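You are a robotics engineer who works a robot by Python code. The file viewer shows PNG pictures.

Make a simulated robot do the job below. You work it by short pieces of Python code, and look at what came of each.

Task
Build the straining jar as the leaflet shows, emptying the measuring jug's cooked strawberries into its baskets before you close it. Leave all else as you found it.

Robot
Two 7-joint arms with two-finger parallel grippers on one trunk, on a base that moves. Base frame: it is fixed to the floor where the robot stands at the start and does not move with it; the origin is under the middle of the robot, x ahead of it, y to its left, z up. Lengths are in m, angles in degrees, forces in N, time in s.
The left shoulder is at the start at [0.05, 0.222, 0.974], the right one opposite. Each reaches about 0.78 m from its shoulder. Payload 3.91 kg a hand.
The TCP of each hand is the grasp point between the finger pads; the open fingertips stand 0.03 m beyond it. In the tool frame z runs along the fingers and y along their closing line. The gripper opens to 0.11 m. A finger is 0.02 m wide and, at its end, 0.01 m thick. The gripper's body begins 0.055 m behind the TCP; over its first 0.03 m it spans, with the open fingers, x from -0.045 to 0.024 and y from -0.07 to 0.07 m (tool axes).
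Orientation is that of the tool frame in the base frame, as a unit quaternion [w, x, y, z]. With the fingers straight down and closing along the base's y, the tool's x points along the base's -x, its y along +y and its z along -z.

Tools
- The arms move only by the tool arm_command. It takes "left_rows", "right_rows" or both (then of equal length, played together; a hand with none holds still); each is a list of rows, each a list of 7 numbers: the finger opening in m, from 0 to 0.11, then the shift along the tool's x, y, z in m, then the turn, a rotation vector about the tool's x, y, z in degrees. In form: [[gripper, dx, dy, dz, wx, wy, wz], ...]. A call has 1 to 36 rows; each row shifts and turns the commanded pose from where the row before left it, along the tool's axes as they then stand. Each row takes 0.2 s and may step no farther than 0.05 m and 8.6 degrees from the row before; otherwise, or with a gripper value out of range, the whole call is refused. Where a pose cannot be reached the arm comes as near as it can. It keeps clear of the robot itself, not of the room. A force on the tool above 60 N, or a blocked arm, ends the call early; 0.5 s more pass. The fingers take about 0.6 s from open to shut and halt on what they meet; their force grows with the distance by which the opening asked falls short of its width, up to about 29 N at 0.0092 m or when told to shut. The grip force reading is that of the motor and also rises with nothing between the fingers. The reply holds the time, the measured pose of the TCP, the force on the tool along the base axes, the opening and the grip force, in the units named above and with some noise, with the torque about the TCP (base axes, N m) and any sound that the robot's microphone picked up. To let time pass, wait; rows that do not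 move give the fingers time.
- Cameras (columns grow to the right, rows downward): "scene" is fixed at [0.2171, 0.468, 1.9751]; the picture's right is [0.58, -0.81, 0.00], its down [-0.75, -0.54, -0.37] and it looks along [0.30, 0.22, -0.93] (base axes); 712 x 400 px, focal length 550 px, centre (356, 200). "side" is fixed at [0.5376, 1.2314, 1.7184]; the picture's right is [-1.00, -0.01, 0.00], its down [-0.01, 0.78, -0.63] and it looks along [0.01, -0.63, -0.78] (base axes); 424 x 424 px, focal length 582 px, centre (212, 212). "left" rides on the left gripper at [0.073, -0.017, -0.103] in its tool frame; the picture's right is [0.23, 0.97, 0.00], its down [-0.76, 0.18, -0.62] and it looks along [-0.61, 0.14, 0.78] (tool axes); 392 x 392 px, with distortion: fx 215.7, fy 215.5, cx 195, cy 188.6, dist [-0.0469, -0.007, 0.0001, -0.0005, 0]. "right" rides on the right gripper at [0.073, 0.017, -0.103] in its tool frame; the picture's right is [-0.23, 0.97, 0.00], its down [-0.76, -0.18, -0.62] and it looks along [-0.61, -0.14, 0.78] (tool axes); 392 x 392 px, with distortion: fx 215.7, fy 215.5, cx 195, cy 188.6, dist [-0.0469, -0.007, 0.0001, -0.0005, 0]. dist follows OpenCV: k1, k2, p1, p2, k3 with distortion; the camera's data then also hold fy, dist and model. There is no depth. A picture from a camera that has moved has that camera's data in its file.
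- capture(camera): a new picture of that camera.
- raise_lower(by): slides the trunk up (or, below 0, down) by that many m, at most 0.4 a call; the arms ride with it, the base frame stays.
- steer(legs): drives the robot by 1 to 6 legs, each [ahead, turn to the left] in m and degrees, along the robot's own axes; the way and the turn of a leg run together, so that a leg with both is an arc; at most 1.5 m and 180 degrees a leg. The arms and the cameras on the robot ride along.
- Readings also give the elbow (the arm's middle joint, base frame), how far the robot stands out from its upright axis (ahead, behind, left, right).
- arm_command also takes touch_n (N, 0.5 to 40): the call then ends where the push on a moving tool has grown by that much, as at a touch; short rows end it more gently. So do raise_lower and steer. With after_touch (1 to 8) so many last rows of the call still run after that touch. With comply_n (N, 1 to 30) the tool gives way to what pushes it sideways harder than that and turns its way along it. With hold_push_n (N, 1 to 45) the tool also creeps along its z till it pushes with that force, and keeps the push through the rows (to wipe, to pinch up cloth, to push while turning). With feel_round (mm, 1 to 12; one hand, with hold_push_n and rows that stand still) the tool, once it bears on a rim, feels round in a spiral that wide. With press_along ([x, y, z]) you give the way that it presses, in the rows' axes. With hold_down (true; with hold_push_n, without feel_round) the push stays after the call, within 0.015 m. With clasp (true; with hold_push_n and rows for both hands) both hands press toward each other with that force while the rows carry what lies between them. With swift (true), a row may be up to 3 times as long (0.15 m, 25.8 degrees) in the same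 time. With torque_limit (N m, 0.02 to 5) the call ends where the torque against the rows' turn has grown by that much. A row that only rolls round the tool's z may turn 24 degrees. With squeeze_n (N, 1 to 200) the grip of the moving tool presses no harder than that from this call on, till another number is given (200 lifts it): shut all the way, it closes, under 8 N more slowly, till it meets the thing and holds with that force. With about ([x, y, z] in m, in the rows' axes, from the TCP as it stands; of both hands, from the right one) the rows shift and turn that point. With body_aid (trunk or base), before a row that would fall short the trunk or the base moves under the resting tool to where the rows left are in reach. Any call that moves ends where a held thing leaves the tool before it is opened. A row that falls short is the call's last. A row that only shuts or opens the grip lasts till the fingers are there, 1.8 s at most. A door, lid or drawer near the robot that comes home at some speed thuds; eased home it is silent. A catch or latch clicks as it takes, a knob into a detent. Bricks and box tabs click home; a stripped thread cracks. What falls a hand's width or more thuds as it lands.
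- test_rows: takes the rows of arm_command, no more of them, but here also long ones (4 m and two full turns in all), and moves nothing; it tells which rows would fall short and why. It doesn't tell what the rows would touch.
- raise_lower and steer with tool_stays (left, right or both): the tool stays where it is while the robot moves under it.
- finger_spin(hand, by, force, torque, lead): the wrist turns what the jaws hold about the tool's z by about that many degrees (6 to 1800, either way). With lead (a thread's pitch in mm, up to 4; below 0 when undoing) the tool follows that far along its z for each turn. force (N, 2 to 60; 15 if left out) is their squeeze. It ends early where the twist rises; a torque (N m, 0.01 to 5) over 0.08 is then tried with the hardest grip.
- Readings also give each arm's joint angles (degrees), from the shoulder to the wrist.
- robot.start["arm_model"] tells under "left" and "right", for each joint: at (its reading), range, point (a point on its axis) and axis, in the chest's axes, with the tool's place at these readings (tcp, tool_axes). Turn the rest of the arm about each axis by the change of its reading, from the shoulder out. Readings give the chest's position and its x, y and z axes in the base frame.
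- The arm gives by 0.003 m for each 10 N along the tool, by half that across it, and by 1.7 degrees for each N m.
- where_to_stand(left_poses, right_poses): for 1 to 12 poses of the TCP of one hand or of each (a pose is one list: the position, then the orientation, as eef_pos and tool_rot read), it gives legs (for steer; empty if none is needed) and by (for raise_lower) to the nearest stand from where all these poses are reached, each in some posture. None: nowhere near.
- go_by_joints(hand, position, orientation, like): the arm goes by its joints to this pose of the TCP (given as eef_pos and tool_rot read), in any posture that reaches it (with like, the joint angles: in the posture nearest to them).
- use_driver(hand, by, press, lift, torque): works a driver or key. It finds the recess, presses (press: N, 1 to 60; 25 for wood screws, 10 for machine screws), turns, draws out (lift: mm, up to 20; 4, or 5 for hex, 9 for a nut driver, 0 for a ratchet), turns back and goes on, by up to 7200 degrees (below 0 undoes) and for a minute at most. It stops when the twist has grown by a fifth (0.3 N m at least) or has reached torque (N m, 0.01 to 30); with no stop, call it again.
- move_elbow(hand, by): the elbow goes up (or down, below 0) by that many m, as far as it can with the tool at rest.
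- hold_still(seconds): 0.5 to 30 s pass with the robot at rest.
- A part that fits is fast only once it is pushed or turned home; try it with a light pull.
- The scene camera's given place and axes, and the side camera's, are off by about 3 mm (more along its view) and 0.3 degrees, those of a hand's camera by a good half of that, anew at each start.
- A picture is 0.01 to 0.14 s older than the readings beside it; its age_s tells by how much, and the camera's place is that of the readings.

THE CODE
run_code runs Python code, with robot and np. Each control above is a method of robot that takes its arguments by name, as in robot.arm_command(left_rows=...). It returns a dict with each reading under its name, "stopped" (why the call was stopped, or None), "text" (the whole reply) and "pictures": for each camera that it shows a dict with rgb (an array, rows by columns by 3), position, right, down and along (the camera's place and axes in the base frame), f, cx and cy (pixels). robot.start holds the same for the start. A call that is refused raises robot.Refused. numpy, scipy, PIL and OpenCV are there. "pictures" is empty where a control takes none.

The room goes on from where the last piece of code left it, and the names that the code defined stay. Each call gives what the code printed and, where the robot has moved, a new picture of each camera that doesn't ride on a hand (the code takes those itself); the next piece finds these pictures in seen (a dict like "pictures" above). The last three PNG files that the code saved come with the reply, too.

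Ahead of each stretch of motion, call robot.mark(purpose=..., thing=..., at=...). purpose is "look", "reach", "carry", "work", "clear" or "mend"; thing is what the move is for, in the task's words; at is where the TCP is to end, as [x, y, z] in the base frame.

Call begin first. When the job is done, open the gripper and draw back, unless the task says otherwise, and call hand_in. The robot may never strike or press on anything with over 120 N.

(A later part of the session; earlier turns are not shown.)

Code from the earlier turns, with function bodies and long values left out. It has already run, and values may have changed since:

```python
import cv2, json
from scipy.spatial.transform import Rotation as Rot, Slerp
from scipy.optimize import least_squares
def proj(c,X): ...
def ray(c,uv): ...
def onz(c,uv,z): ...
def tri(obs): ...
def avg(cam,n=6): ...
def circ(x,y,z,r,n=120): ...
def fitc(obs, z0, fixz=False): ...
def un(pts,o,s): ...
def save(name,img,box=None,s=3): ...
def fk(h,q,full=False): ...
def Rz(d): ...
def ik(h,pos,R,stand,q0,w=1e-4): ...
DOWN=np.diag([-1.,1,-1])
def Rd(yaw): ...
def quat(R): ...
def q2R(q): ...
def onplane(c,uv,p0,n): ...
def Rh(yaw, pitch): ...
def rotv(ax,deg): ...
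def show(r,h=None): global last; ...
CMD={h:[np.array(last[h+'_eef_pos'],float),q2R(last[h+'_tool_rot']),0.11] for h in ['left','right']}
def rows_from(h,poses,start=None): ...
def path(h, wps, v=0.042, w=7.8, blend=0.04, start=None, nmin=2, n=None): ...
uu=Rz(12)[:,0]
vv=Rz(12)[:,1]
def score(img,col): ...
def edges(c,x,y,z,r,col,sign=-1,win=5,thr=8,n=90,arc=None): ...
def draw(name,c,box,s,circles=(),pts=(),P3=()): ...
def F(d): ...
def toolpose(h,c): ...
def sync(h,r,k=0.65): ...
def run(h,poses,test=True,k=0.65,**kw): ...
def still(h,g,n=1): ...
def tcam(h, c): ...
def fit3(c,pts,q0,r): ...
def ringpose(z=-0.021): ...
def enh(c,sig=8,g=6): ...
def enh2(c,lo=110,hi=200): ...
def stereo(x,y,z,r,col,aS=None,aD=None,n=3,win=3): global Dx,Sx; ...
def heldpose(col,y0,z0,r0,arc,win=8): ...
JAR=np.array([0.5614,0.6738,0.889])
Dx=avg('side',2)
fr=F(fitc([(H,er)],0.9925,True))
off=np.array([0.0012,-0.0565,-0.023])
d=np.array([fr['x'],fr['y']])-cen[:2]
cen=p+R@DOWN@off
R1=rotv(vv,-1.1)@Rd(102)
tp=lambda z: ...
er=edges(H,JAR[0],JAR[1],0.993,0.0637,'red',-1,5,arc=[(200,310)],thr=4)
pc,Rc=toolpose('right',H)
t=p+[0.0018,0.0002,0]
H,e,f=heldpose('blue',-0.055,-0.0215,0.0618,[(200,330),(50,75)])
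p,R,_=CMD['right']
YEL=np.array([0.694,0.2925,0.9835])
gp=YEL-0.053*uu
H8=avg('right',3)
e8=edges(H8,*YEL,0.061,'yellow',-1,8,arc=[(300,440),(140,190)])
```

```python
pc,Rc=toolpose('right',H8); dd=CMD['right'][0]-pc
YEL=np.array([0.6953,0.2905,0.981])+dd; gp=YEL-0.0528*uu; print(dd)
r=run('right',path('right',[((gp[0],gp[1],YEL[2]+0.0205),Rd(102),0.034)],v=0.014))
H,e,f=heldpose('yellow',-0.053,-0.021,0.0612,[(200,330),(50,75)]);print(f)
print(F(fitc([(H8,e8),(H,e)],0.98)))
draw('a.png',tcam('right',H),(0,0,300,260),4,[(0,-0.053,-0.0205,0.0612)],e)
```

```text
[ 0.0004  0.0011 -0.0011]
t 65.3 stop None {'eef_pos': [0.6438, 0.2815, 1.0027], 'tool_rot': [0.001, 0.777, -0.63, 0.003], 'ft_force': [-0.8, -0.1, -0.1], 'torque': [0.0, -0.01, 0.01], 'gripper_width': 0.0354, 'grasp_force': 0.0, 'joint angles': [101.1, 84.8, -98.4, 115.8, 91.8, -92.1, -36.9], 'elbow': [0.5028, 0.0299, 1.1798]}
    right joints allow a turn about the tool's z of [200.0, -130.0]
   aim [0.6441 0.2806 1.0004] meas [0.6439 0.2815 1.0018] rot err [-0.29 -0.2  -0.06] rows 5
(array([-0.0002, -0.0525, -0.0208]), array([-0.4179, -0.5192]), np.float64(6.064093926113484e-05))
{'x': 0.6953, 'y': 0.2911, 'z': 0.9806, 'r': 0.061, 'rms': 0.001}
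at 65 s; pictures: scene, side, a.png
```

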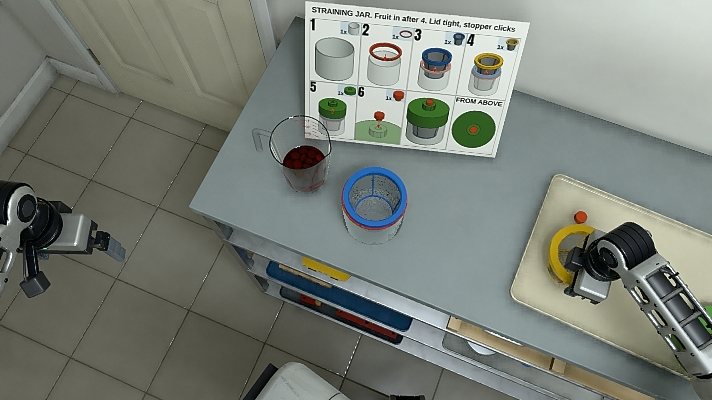

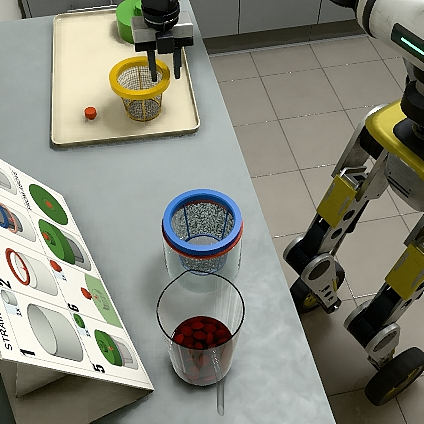

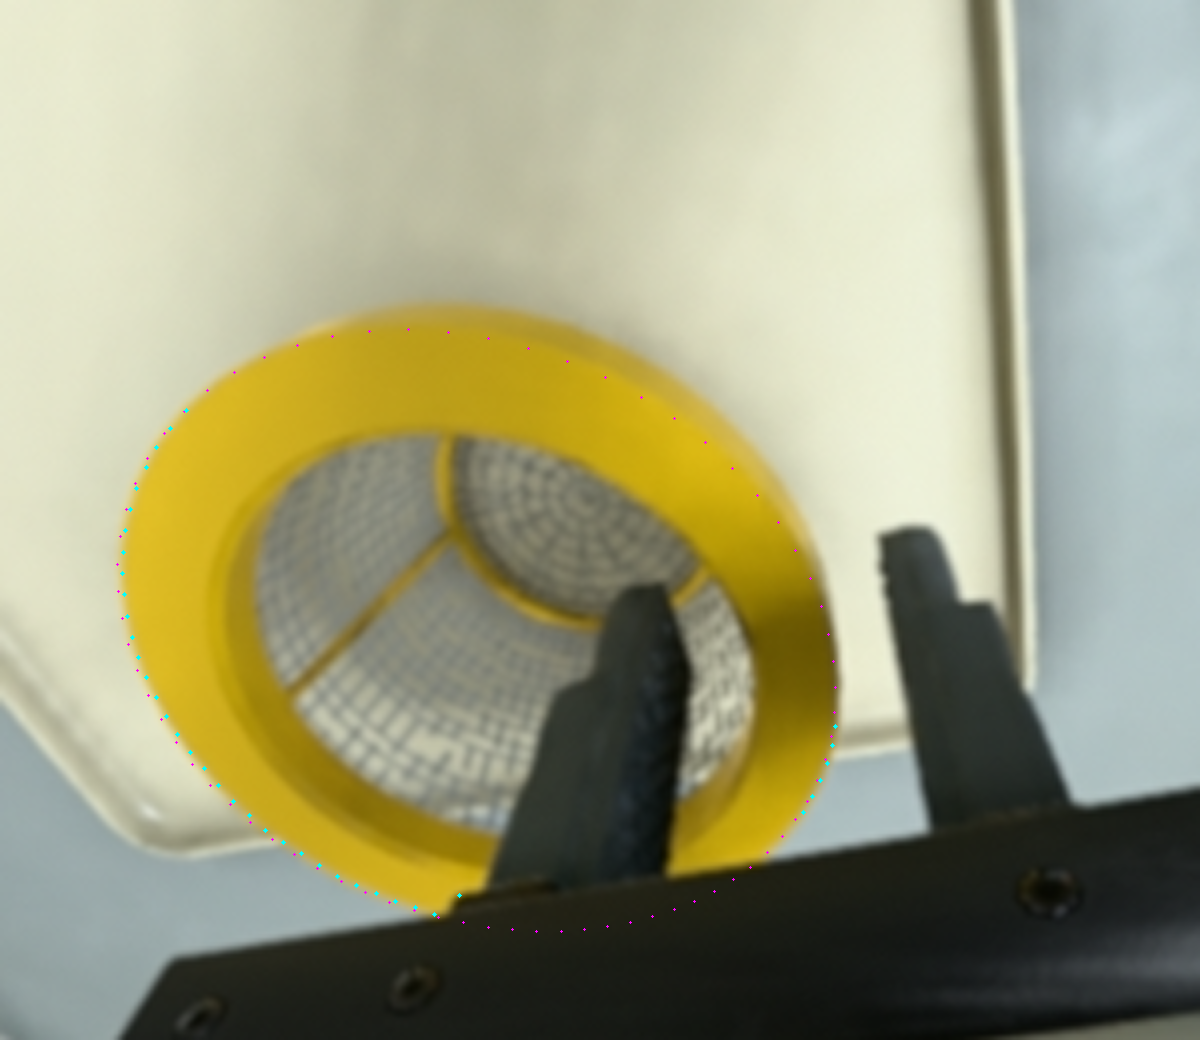

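```python
r=run('right',still('right',0.0),squeeze_n=18)
H,e0,f=heldpose('yellow',-0.053,-0.021,0.0612,[(200,325),(50,70)]);print(f)
assert r['right_gripper_width']>0.012
jp=JAR-0.0535*uu-0.001*vv
robot.mark(purpose='carry',thing='yellow basket',at=[jp[0],jp[1],1.036])
p=CMD['right'][0]; R1=rotv(vv,-0.8)@Rd(102)
r=run('right',path('right',[((p[0],p[1],1.04),Rd(102),0),((p[0]-0.04,p[1]+0.12,1.145),Rd(102),0),((jp[0],jp[1],1.145),R1,0),((jp[0],jp[1],1.118),R1,0)],v=0.032,blend=0.045))
H,e,f=heldpose('yellow',-0.053,-0.021,0.0612,[(200,325),(50,70)]);print(f)
p,R=CMD['right'][:2]; print('centre',p+R@DOWN@f[0])
Dx=avg('side',2)
draw('a.png',H,(0,0,300,260),4,[(JAR[0],JAR[1],1.003,0.0612)],e0)
save('b.png',Dx['rgb'],(130,100,290,300),6)
```

```text
t 66.3 stop None {'eef_pos': [0.644, 0.2814, 1.0028], 'tool_rot': [-0.001, 0.777, -0.63, -0.001], 'ft_force': [-1.1, 0.4, 0.2], 'mean force': [0.03, 0.06, -0.02], 'torque': [0.03, -0.01, -0.03], 'gripper_width': 0.0162, 'grasp_force': 16.7, 'joint angles': [101.1, 85.0, -98.3, 115.7, 92.1, -91.9, -37.1], 'elbow': [0.5028, 0.0299, 1.1798]}
    left_mean force [-0.26, -0.01, -0.06]
    right_mean force [0.03, 0.06, -0.02]
    right joints allow a turn about the tool's z of [200.0, -130.0]
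   aim [0.644  0.2812 1.0013] meas [0.6436 0.281  1.0019] rot err [ 0.34  0.12 -0.09] rows 1
(array([ 0.0009, -0.0534, -0.0207]), array([-0.0162, -0.7293]), np.float64(4.5272573316719467e-05))
t 70.4 stop None {'eef_pos': [0.5092, 0.66, 1.117], 'tool_rot': [-0.003, 0.779, -0.627, 0.003], 'ft_force': [0.2, 0.3, 0.5], 'torque': [-0.02, 0.04, 0.02], 'gripper_width': 0.0161, 'grasp_force': 15.7, 'joint angles': [111.3, 10.1, -94.5, 77.8, 110.1, -93.8, -0.6], 'elbow': [0.5492, 0.3749, 1.2832]}
    right joints allow a turn about the tool's z of [200.0, -170.0]
   aim [0.5093 0.6617 1.118 ] meas [0.5094 0.6606 1.1178] rot err [-0.06  0.27  0.31] rows 18
(array([ 0.0012, -0.0544, -0.0215]), array([-0.6531, -3.4052]), np.float64(0.00012601621695933207))
centre [0.5626 0.6737 1.0969]
at 70 s; pictures: scene, side, a.png, b.png
```

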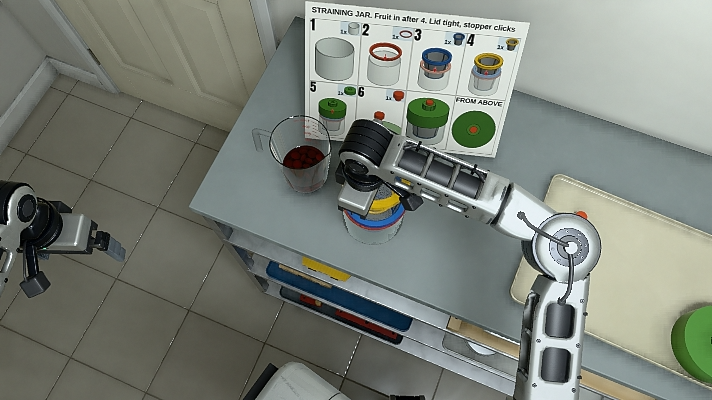

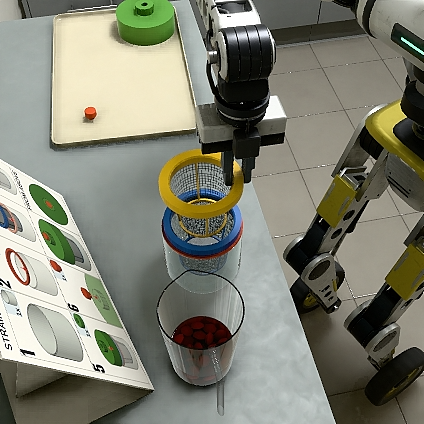

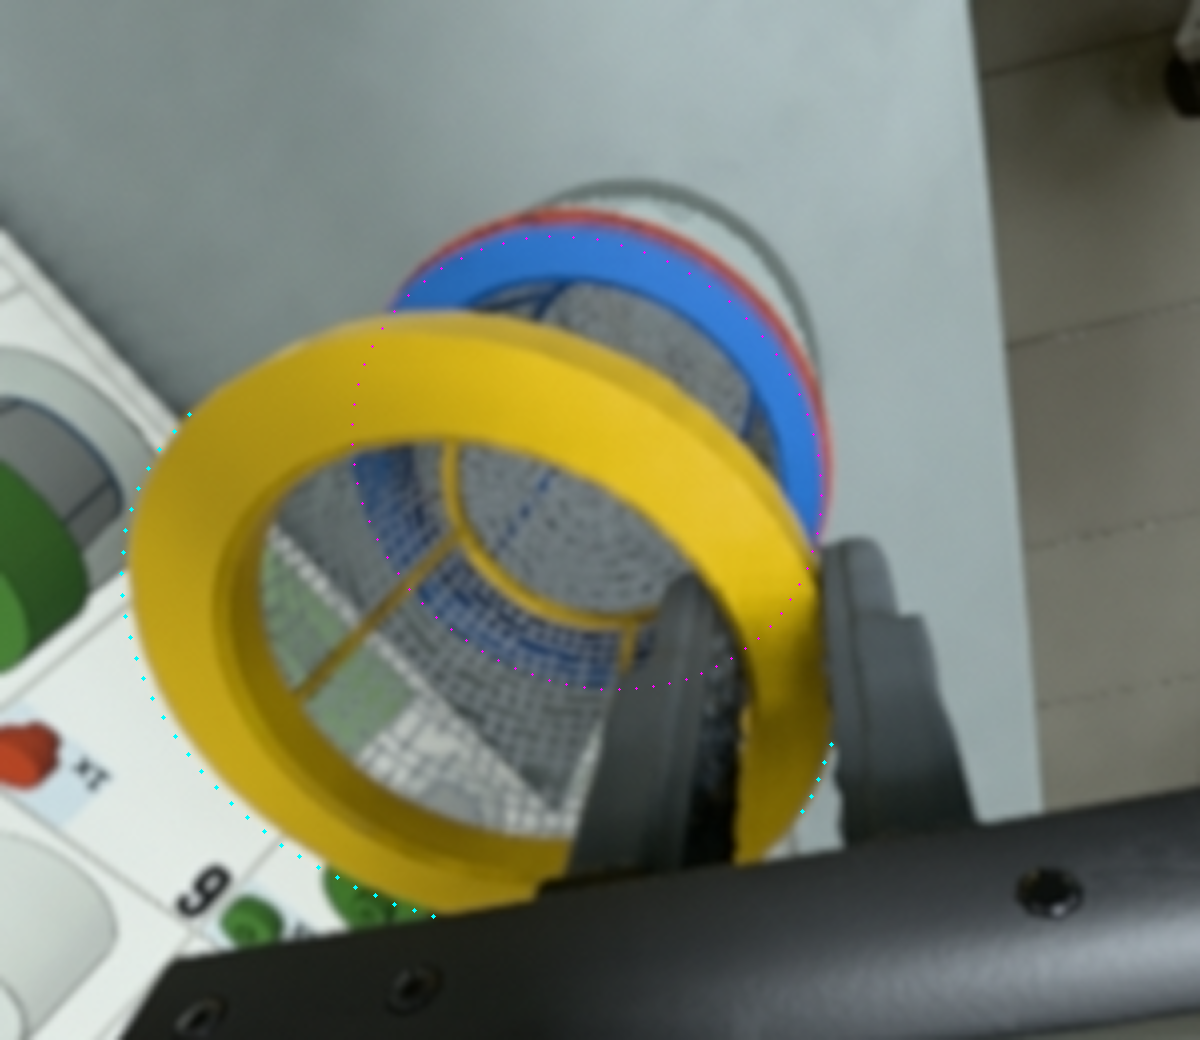

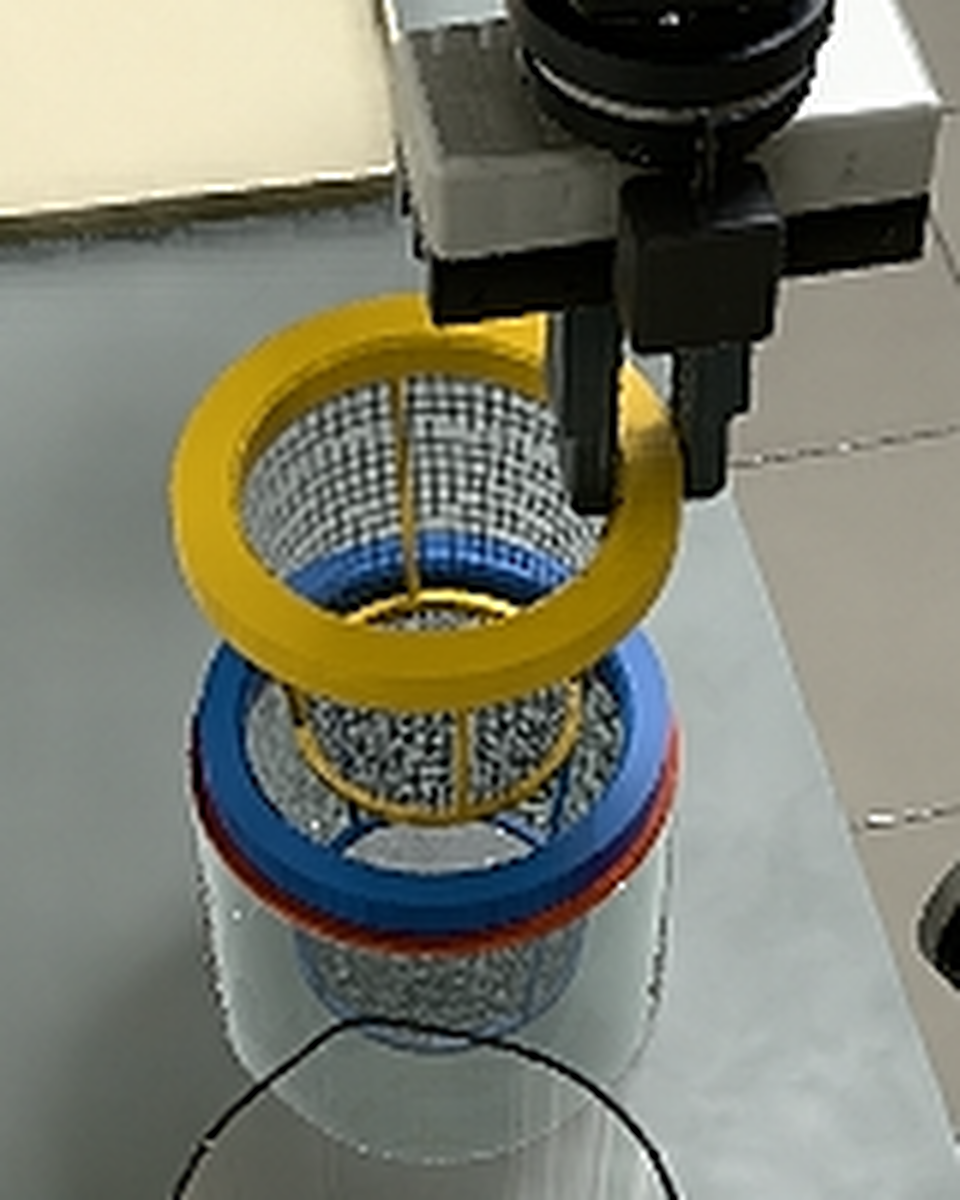

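```python
p,R,_=CMD['right']; R1=rotv(vv,-1.2)@Rd(102)
t=p+[-0.0003,-0.001,0]
r=run('right',path('right',[((t[0],t[1],1.046),R1,0)],v=0.02))
sy=stereo(0.562,0.673,1.017,0.0625,'yellow',win=5); print('yellow',sy)
r=run('right',path('right',[((t[0],t[1],1.03),R1,0)],v=0.0025),touch_n=2.5)
sy=stereo(0.562,0.673,1.009,0.0625,'yellow',win=5); print('yellow',sy)
H,e,f=heldpose('yellow',-0.053,-0.021,0.0612,[(200,325),(50,70)]);print(f)
save('a.png',H['rgb'],(0,0,300,260),3)
save('b.png',Dx['rgb'],(140,160,260,300),8)
```

```text
t 71.9 stop None {'eef_pos': [0.5089, 0.6612, 1.0435], 'tool_rot': [-0.009, 0.777, -0.63, 0.007], 'ft_force': [-0.2, -0.4, -0.1], 'torque': [-0.03, 0.04, 0.0], 'gripper_width': 0.0161, 'grasp_force': 16.6, 'joint angles': [105.8, 11.2, -99.5, 83.4, 104.8, -85.6, 2.7], 'elbow': [0.558, 0.3754, 1.251]}
    right joints allow a turn about the tool's z of [190.0, -170.0]
   aim [0.5091 0.66   1.046 ] meas [0.5088 0.661  1.0447] rot err [ 0.1  -0.08 -0.14] rows 6
yellow {'x': 0.5606, 'y': 0.6731, 'z': 1.0183, 'r': 0.0639, 'rms': 0.0026}
t 73.6 stop stopped in row 6 (right hand): the force on the tool changed by as much as was asked; the commanded pose now lies on the row's line, as far along as the tool got {'eef_pos': [0.508, 0.6598, 1.0375], 'tool_rot': [-0.009, 0.777, -0.63, 0.007], 'ft_force': [-0.6, 0.7, 0.9], 'torque': [0.0, 0.05, -0.04], 'gripper_width': 0.0161, 'grasp_force': 16.2, 'joint angles': [105.1, 11.3, -99.7, 83.9, 104.1, -85.1, 3.1], 'elbow': [0.5593, 0.3756, 1.2489]}
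    right joints allow a turn about the tool's z of [190.0, -170.0]
    stopped in row 6 (right hand) the force on the tool changed by as much as was asked; the commanded pose now lies on the row's line, as far along as the tool got
   aim [0.5091 0.66   1.03  ] meas [0.5074 0.6601 1.0383] rot err [ 0.1  -0.09 -0.1 ] rows 8
yellow {'x': 0.5603, 'y': 0.6721, 'z': 1.0113, 'r': 0.0638, 'rms': 0.0026}
(array([ 0.001 , -0.0533, -0.0226]), array([ 0.6064, -1.181 ]), np.float64(7.102467750876723e-05))
at 74 s; pictures: scene, side, a.png, b.png
```

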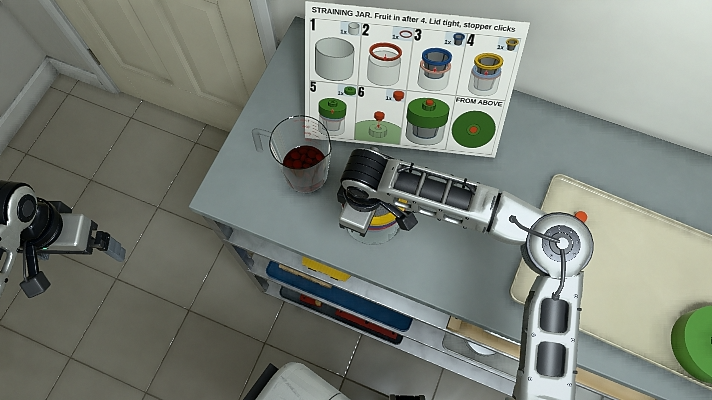

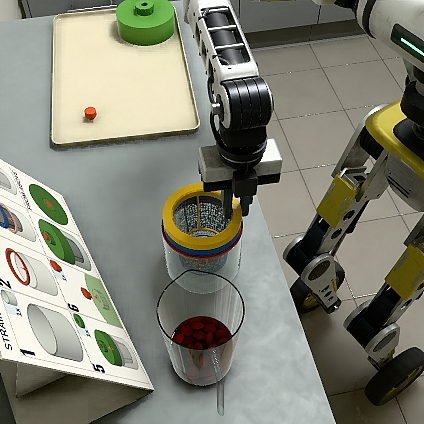

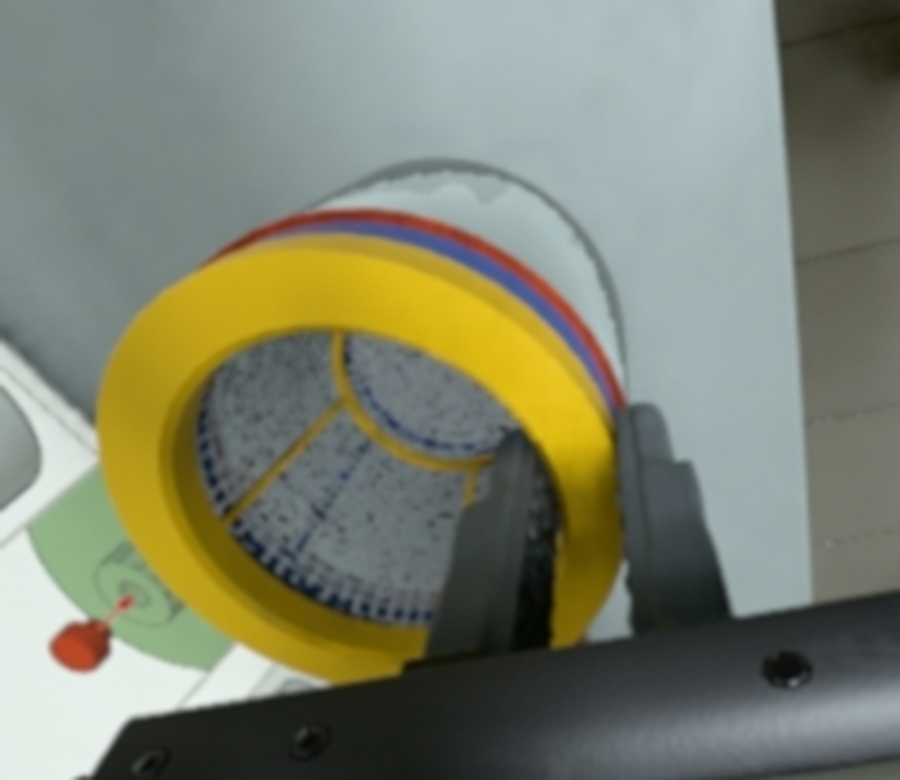

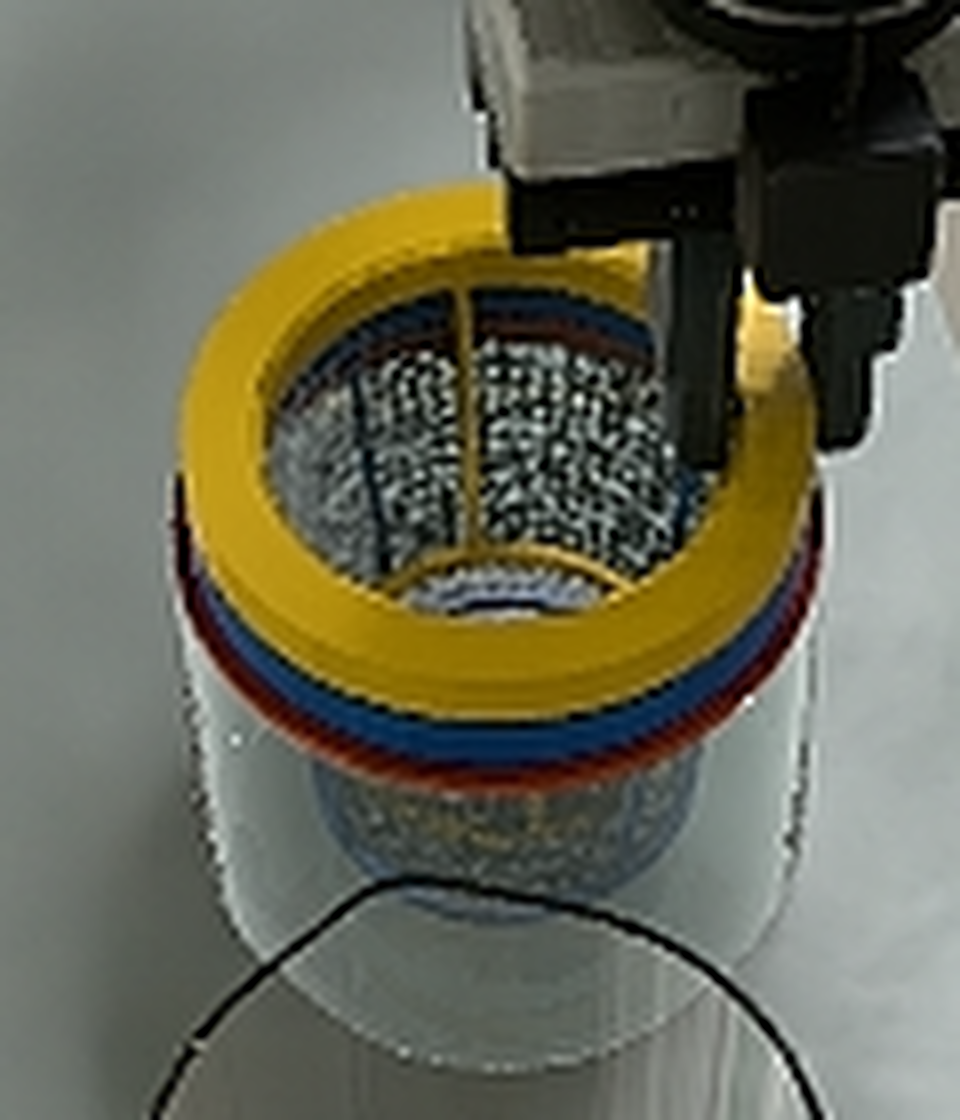

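```python
p,R,_=CMD['right']
robot.mark(purpose='clear',thing='yellow basket',at=[p[0],p[1],1.09])
r=run('right',still('right',0.034))
LID=np.array([0.7115,-0.0016,0.957])
robot.mark(purpose='reach',thing='green lid',at=[LID[0],LID[1],1.02])
r=run('right',path('right',[((p[0],p[1],1.10),Rd(102),0.034),((LID[0],LID[1],1.02),Rd(120),0.068)],blend=0.03))
print('yellow',stereo(0.562,0.673,1.009,0.0625,'yellow',win=5))
H9=avg('right',3)
draw('a.png',H9,(50,0,350,240),4,[(*LID,0.0218),(LID[0],LID[1],0.94,0.069)])
save('b.png',Dx['rgb'],(140,160,260,300),8)
save('c.png',Sx['rgb'],(330,145,420,250),9)
S9,D9=Sx,Dx
```

```text
t 74.2 stop None {'eef_pos': [0.508, 0.6598, 1.0374], 'tool_rot': [-0.009, 0.777, -0.63, 0.007], 'ft_force': [0.5, 0.6, 0.3], 'mean force': [0.35, -0.22, -0.22], 'torque': [0.01, -0.03, 0.03], 'gripper_width': 0.034, 'grasp_force': 0.0, 'joint angles': [105.1, 11.3, -99.7, 83.9, 104.1, -85.1, 3.0], 'elbow': [0.5593, 0.3756, 1.2489]}
    left_mean force [0.33, -0.09, 0.12]
    right_mean force [0.35, -0.22, -0.22]
    right joints allow a turn about the tool's z of [190.0, -170.0]
   aim [0.5074 0.6601 1.0383] meas [0.5075 0.6601 1.0383] rot err [-0.    0.01 -0.  ] rows 1
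t 78.7 stop None {'eef_pos': [0.7132, -0.0008, 1.0197], 'tool_rot': [0.001, 0.867, -0.499, 0.001], 'ft_force': [0.0, 0.6, 0.3], 'torque': [0.01, 0.0, 0.01], 'gripper_width': 0.0691, 'grasp_force': 0.0, 'joint angles': [112.0, 102.6, -98.1, 76.9, 82.1, -101.9, -112.1], 'elbow': [0.4334, -0.0211, 1.1531]}
    right joints allow a turn about the tool's z of [280.0, -60.0]
   aim [ 0.7115 -0.0016  1.02  ] meas [ 0.7135 -0.0007  1.0205] rot err [-0.14 -0.    0.08] rows 20
yellow {'x': 0.5606, 'y': 0.6704, 'z': 1.0116, 'r': 0.0631, 'rms': 0.002}
at 79 s; pictures: scene, side, a.png, b.png, c.png
```

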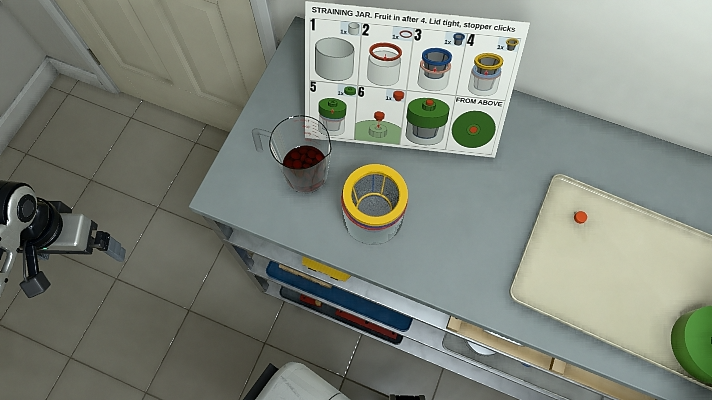

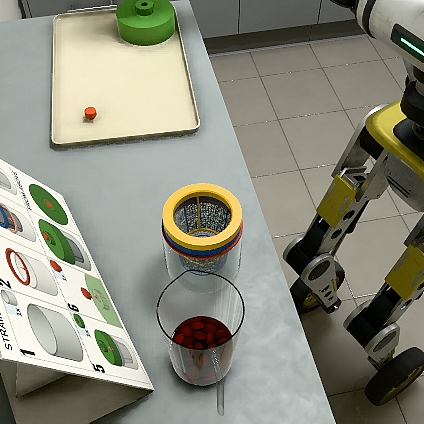

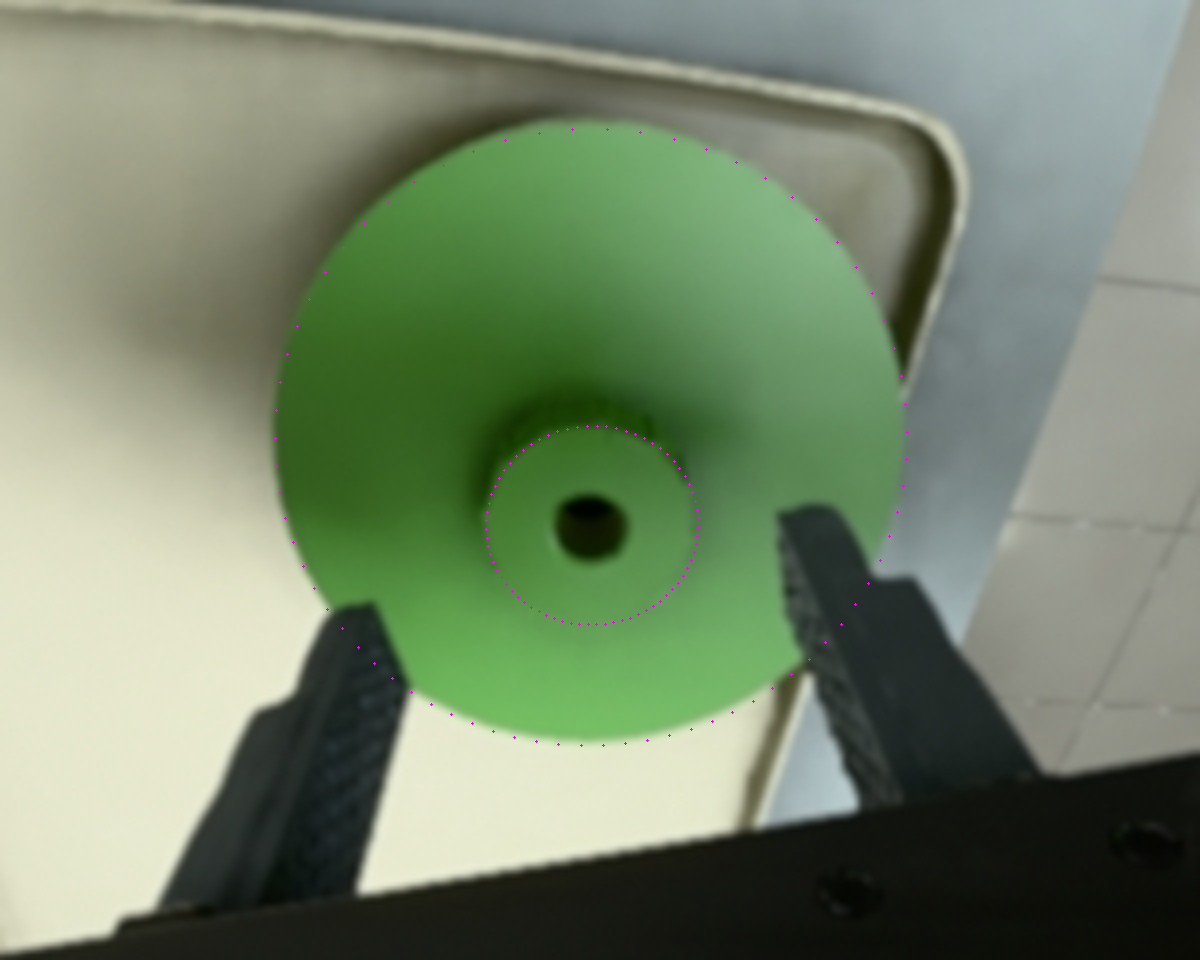

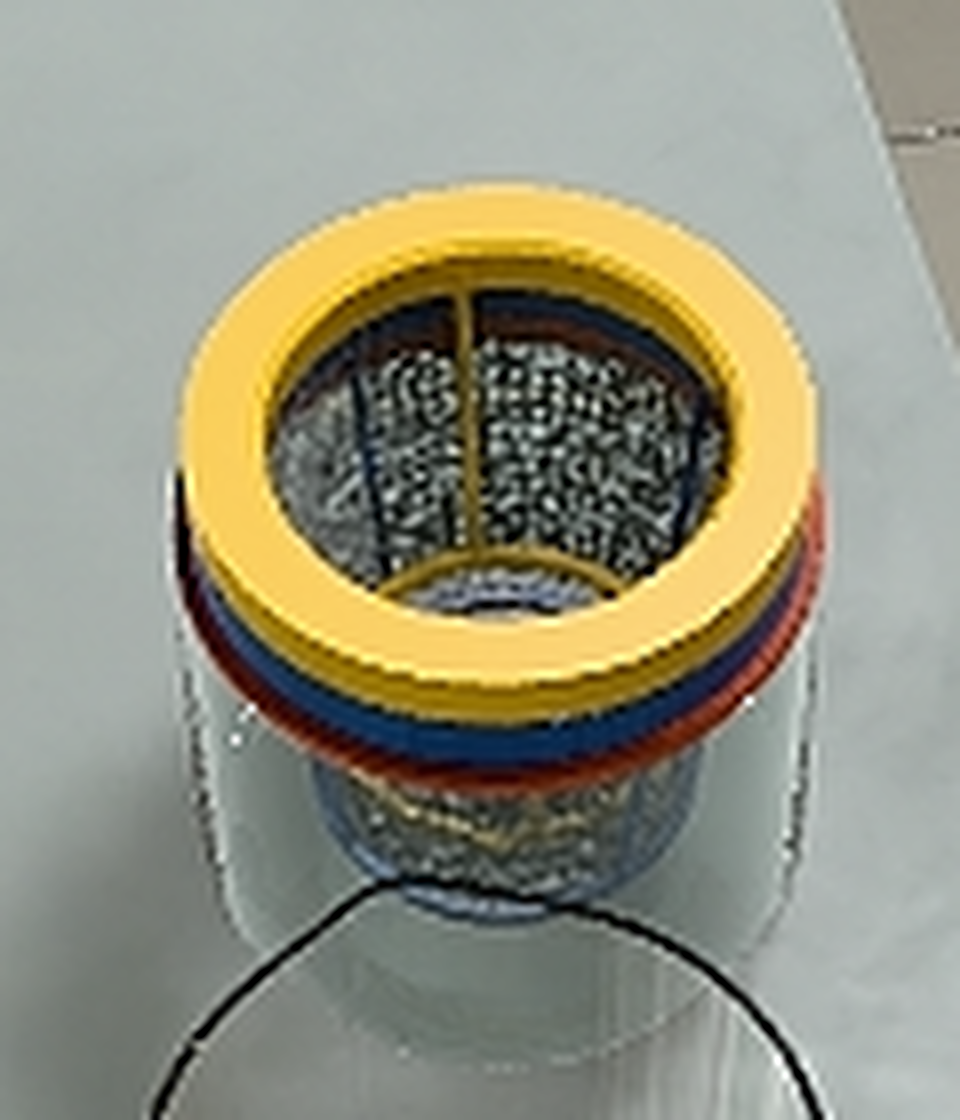

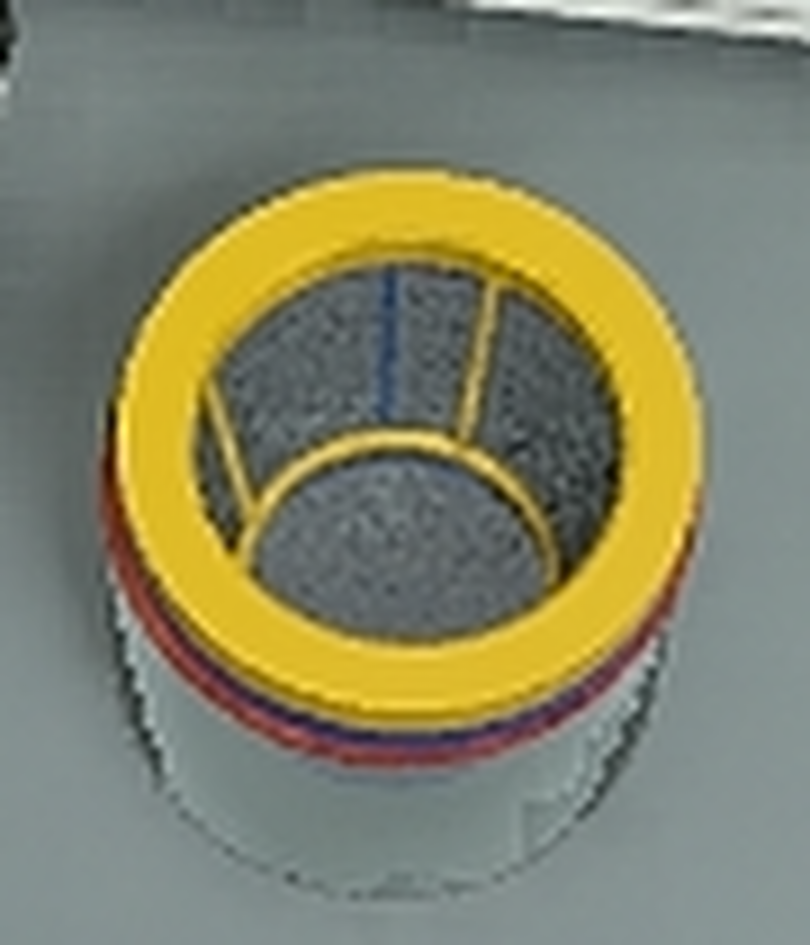

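```python
ZT=0.888
JUG=np.array([0.5587,0.8478,ZT])
stand=(*last['chest position'][:2],np.degrees(np.arctan2(last['chest axes'][0][1],last['chest axes'][0][0])),last['chest position'][2]); print(stand)
ua=Rz(15.3)[:,0]; va=Rz(15.3)[:,1]; Rg=Rh(15.3,10)
g=JUG+[0,0,0.05]-0.011*Rg[:,2]
pre=g-0.15*Rg[:,2]+[0,0,0.02]
q0=np.array(last['left_joint angles'])
for qq in [[-7,6,-4,120,29,-35,159],[-5,12,-8,120,22,-33,165]]:
    q1,e,el=ik('left',pre,Rg,stand,np.array(qq,float)); print(pre,q1.round(0),e,el)
q1,e,el=ik('left',pre,Rg,stand,np.array([-7,6,-4,120,29,-35,159.]))
for s in np.linspace(0,1,11):
    a,b=fk('left',q0+(q1-q0)*s); a=Rz(stand[2])@a+[stand[0],stand[1],stand[3]]; b=Rz(stand[2])@b
    print(round(s,1),a,'u',round(a@uu,3),'z axis',b[:,2])
```

```text
(0.1334, 0.4033, np.float64(34.14614844363577), 1.1727)
[0.4058 0.806  0.986 ] [ -9.   7.   1. 132.  28. -45. 163.] 2.3661197714965218e-05 [0.0068 0.6309 0.878 ]
[0.4058 0.806  0.986 ] [ -9.  13.  -2. 132.  25. -42. 171.] 2.179209585902174e-05 [-0.0081  0.6547  0.8828]
0.0 [0.1642 0.9677 1.1602] u 0.362 z axis [ 0.      0.0001 -1.    ]
0.1 [0.1759 0.9768 1.0978] u 0.375 z axis [ 0.065  -0.0142 -0.9978]
0.2 [0.1958 0.9734 1.0392] u 0.394 z axis [ 0.1539 -0.0282 -0.9877]
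0.3 [0.2226 0.9591 0.9885] u 0.417 z axis [ 0.265  -0.0424 -0.9633]
0.4 [0.2547 0.9359 0.949 ] u 0.444 z axis [ 0.3933 -0.0549 -0.9178]
0.5 [0.2896 0.9072 0.9231] u 0.472 z axis [ 0.5306 -0.0606 -0.8455]
0.6 [0.3246 0.8768 0.912 ] u 0.5 z axis [ 0.6661 -0.052  -0.744 ]
0.7 [0.3565 0.8486 0.9155] u 0.525 z axis [ 0.7875 -0.0208 -0.6159]
0.8 [0.3823 0.8259 0.9313] u 0.546 z axis [ 0.8822  0.0402 -0.4691]
0.9 [0.3994 0.8114 0.9563] u 0.559 z axis [ 0.9391  0.1343 -0.3164]
1.0 [0.4058 0.806  0.9859] u 0.564 z axis [ 0.9499  0.2599 -0.1736]
at 79 s; pictures: none, as the robot has not moved
```

```python
def ik_el(h,pos,R,stand,q0,zel):
    x,y,th,zc=stand
    p=Rz(-th)@(np.array(pos)-[x,y,zc]);Rl=Rz(-th)@R
    def f(q):
        a,b,pts=fk(h,q,True)
        return np.r_[a-p,0.2*cv2.Rodrigues(b@Rl.T)[0].ravel(),0.05*(pts[3][2]+zc-zel)]
    s=least_squares(f,q0,x_scale=30,max_nfev=80)
    return s.x
lip0=JUG-0.065*va+[0,0,0.147]
def pourpose(t,dv=0.025,dz=0.16,yaw=0):
    Rt=Rz(yaw)@rotv(ua,t); lip=JAR+dv*(Rz(yaw)@va)+[0,0,dz]
    return lip+Rt@(g-lip0),Rt@Rg
for zel in [0.95,1.05,1.15,1.25,1.33]:
    q=np.array([60,50,-80,100,150,35,90.]); print('elbow z',zel)
    for n,(p,R) in [('pre',(pre,Rg)),('grip',(g,Rg)),(45,pourpose(45,0.04,0.17)),(90,pourpose(90)),(125,pourpose(125))]:
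        q=ik_el('left',p,R,stand,q,zel); print('   ',n,q.round(0))
CMD['left']=[np.array(last['left_eef_pos']),q2R(last['left_tool_rot']),0.11]; sync('left',last,1.0)
def turnpath(sign,n=26,end=pre):
    p0,R0,_=CMD['left']; out=[]
    k=np.arange(n)+.5; wt=np.minimum(1,np.minimum(k,n-k)/2.2+0.1); T=np.cumsum(wt)/wt.sum()
    z0,z1=R0[:,2],Rg[:,2]; ax=np.cross(z0,z1); an=np.degrees(np.arccos(z0@z1))
    tw=np.degrees(Rot.from_matrix((rotv(ax,an)@R0).T@Rg).as_rotvec()[2])
    if np.sign(tw)!=sign: tw+=360*sign
    print('twist',tw,'swing',an)
    return [(p0+(end-p0)*t,rotv(ax,an*t)@R0@Rz(tw*t),0.11) for t in T]
for sg in (1,-1):
    print(sg,robot.test_rows(left_rows=rows_from('left',turnpath(sg,30)))['text'])
```

```text
elbow z 0.95
    pre [ -2.  43. -20. 132. 178.  36.  41.]
    grip [ 28.  32. -42.  97. 171.  27.  51.]
    45 [ 27.  32. -37. 118. 171.  50.   3.]
    90 [ 34.  23. -38. 123. 165.  60. -44.]
    125 [ 37.  14. -42. 123. 158.  63. -81.]
elbow z 1.05
    pre [ 26.  65. -57. 132. 155.  43.  85.]
    grip [ 57.  44. -85.  97. 152.  36. 100.]
    45 [ 54.  47. -71. 118. 166.  56.  35.]
    90 [ 58.  39. -66. 123. 166.  67. -15.]
    125 [ 61.  30. -67. 123. 162.  73. -53.]
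elbow z 1.15
    pre [  85.   65. -123.  132.  146.   55.  114.]
    grip [  87.   37. -127.   97.  150.   49.  132.]
    45 [  86.   47. -108.  118.  165.   61.   60.]
    90 [ 85.  43. -97. 123. 169.  72.   7.]
    125 [ 85.  34. -92. 123. 168.  79. -31.]
elbow z 1.25
    pre [ 114.   41. -161.  132.  146.   72.  141.]
    grip [ 109.   -0. -175.   97.  163.   68.  179.]
    45 [ 111.   34. -140.  118.  168.   67.   86.]
    90 [ 110.   35. -125.  123.  174.   75.   29.]
    125 [ 109.   29. -117.  123.  175.   82.  -10.]
elbow z 1.33
    pre [ 120.    4. -182.  132.  157.   91.  175.]
    grip [ 109.   -4. -179.   97.  165.   69.  183.]
    45 [ 126.    8. -164.  118.  174.   72.  118.]
    90 [ 127.   20. -145.  123.  180.   76.   52.]
    125 [ 126.   17. -135.  123.  183.   82.   10.]
twist 199.00164315485094 swing 79.96689050060974
1 every row is in reach
twist -160.99835684514906 swing 79.96689050060974
-1 every row is in reach
at 79 s; pictures: scene, side
```

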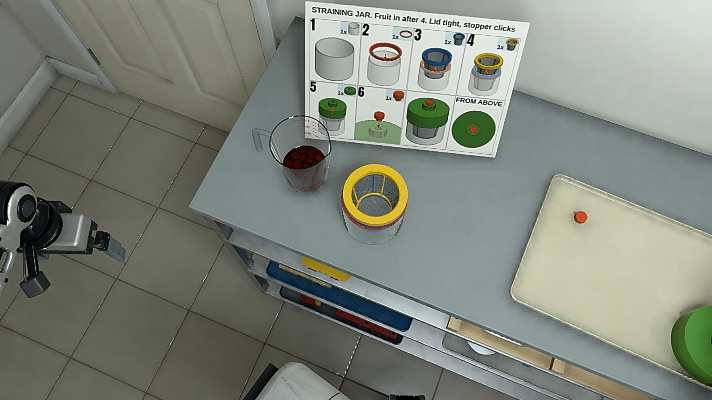

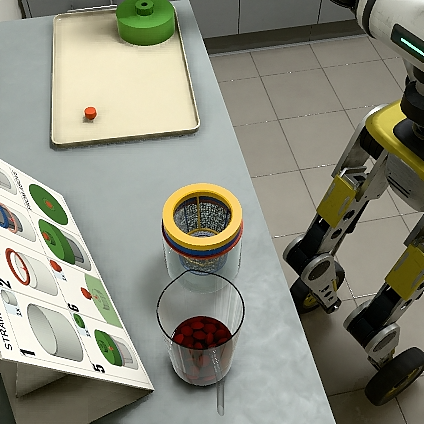

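```python
pre=g-0.125*Rg[:,2]+[0,0,0.005]
for sg in (1,-1):
    tp_=turnpath(sg,30)
    seq=tp_[1::2]+[(g,Rg,0.11),(g+[0,0,0.04],Rg,0)]+[(*pourpose(*a),0) for a in [(25,0.07,0.18),(45,0.04,0.17),(70,),(90,),(110,),(130,),(90,),(45,0.04,0.17)]]+[(g+[0,0,0.04],Rg,0),(g,Rg,0)]
    print(sg,len(seq),robot.test_rows(left_rows=rows_from('left',seq))['text'])
```

```text
twist 199.00164315485094 swing 79.96689050060974
1 27 every row is in reach
twist -160.99835684514906 swing 79.96689050060974
-1 27 every row is in reach
at 79 s; pictures: scene, side
```

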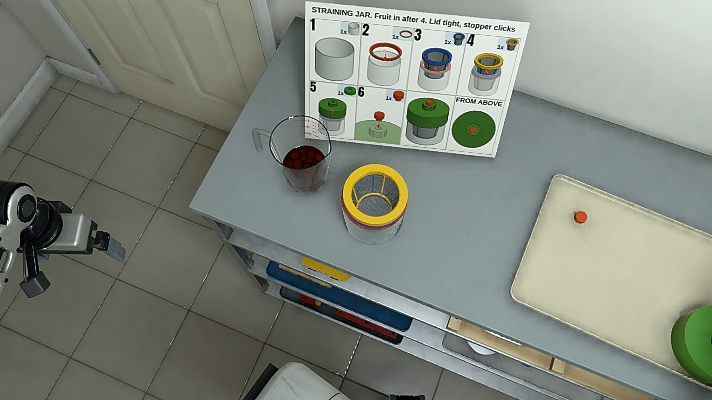

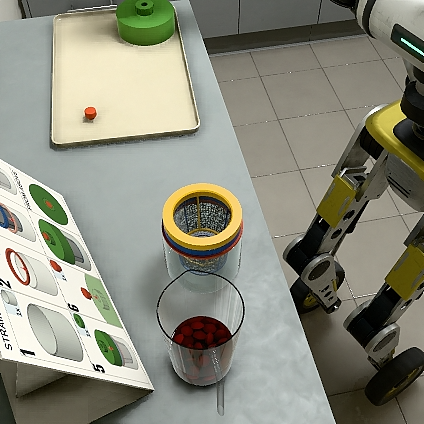

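```python
robot.mark(purpose='reach',thing='measuring jug',at=list(g))
ps=turnpath(1,29,pre)
print(max(np.linalg.norm(r_[4:]) for r_ in rows_from('left',ps)))
r=run('left',ps)
L1=avg('left',6)
draw('a.png',L1,(40,0,360,250),4,[(JUG[0],JUG[1],ZT+0.002,0.0476),(JUG[0],JUG[1],ZT+0.05,0.051),(JUG[0],JUG[1],ZT+0.147,0.0577),(JAR[0],JAR[1],0.992,0.0637)])
```

```text
twist 199.00164315485094 swing 79.96689050060974
7.878828140187369
t 84.8 stop None {'eef_pos': [0.4303, 0.8124, 0.9654], 'tool_rot': [-0.087, 0.759, 0.102, 0.637], 'ft_force': [-0.6, -0.5, -0.5], 'torque': [0.02, 0.0, 0.01], 'gripper_width': 0.1099, 'grasp_force': 0.1, 'joint angles': [12.2, 51.6, -39.4, 125.6, -18.2, -35.8, -113.8], 'elbow': [-0.0297, 0.8314, 0.989]}
    left joints allow a turn about the tool's z of [120.0, -180.0]
   aim [0.4295 0.8125 0.9666] meas [0.43   0.8123 0.9654] rot err [0.16 0.01 0.14] rows 29
at 85 s; pictures: scene, side, a.png
```

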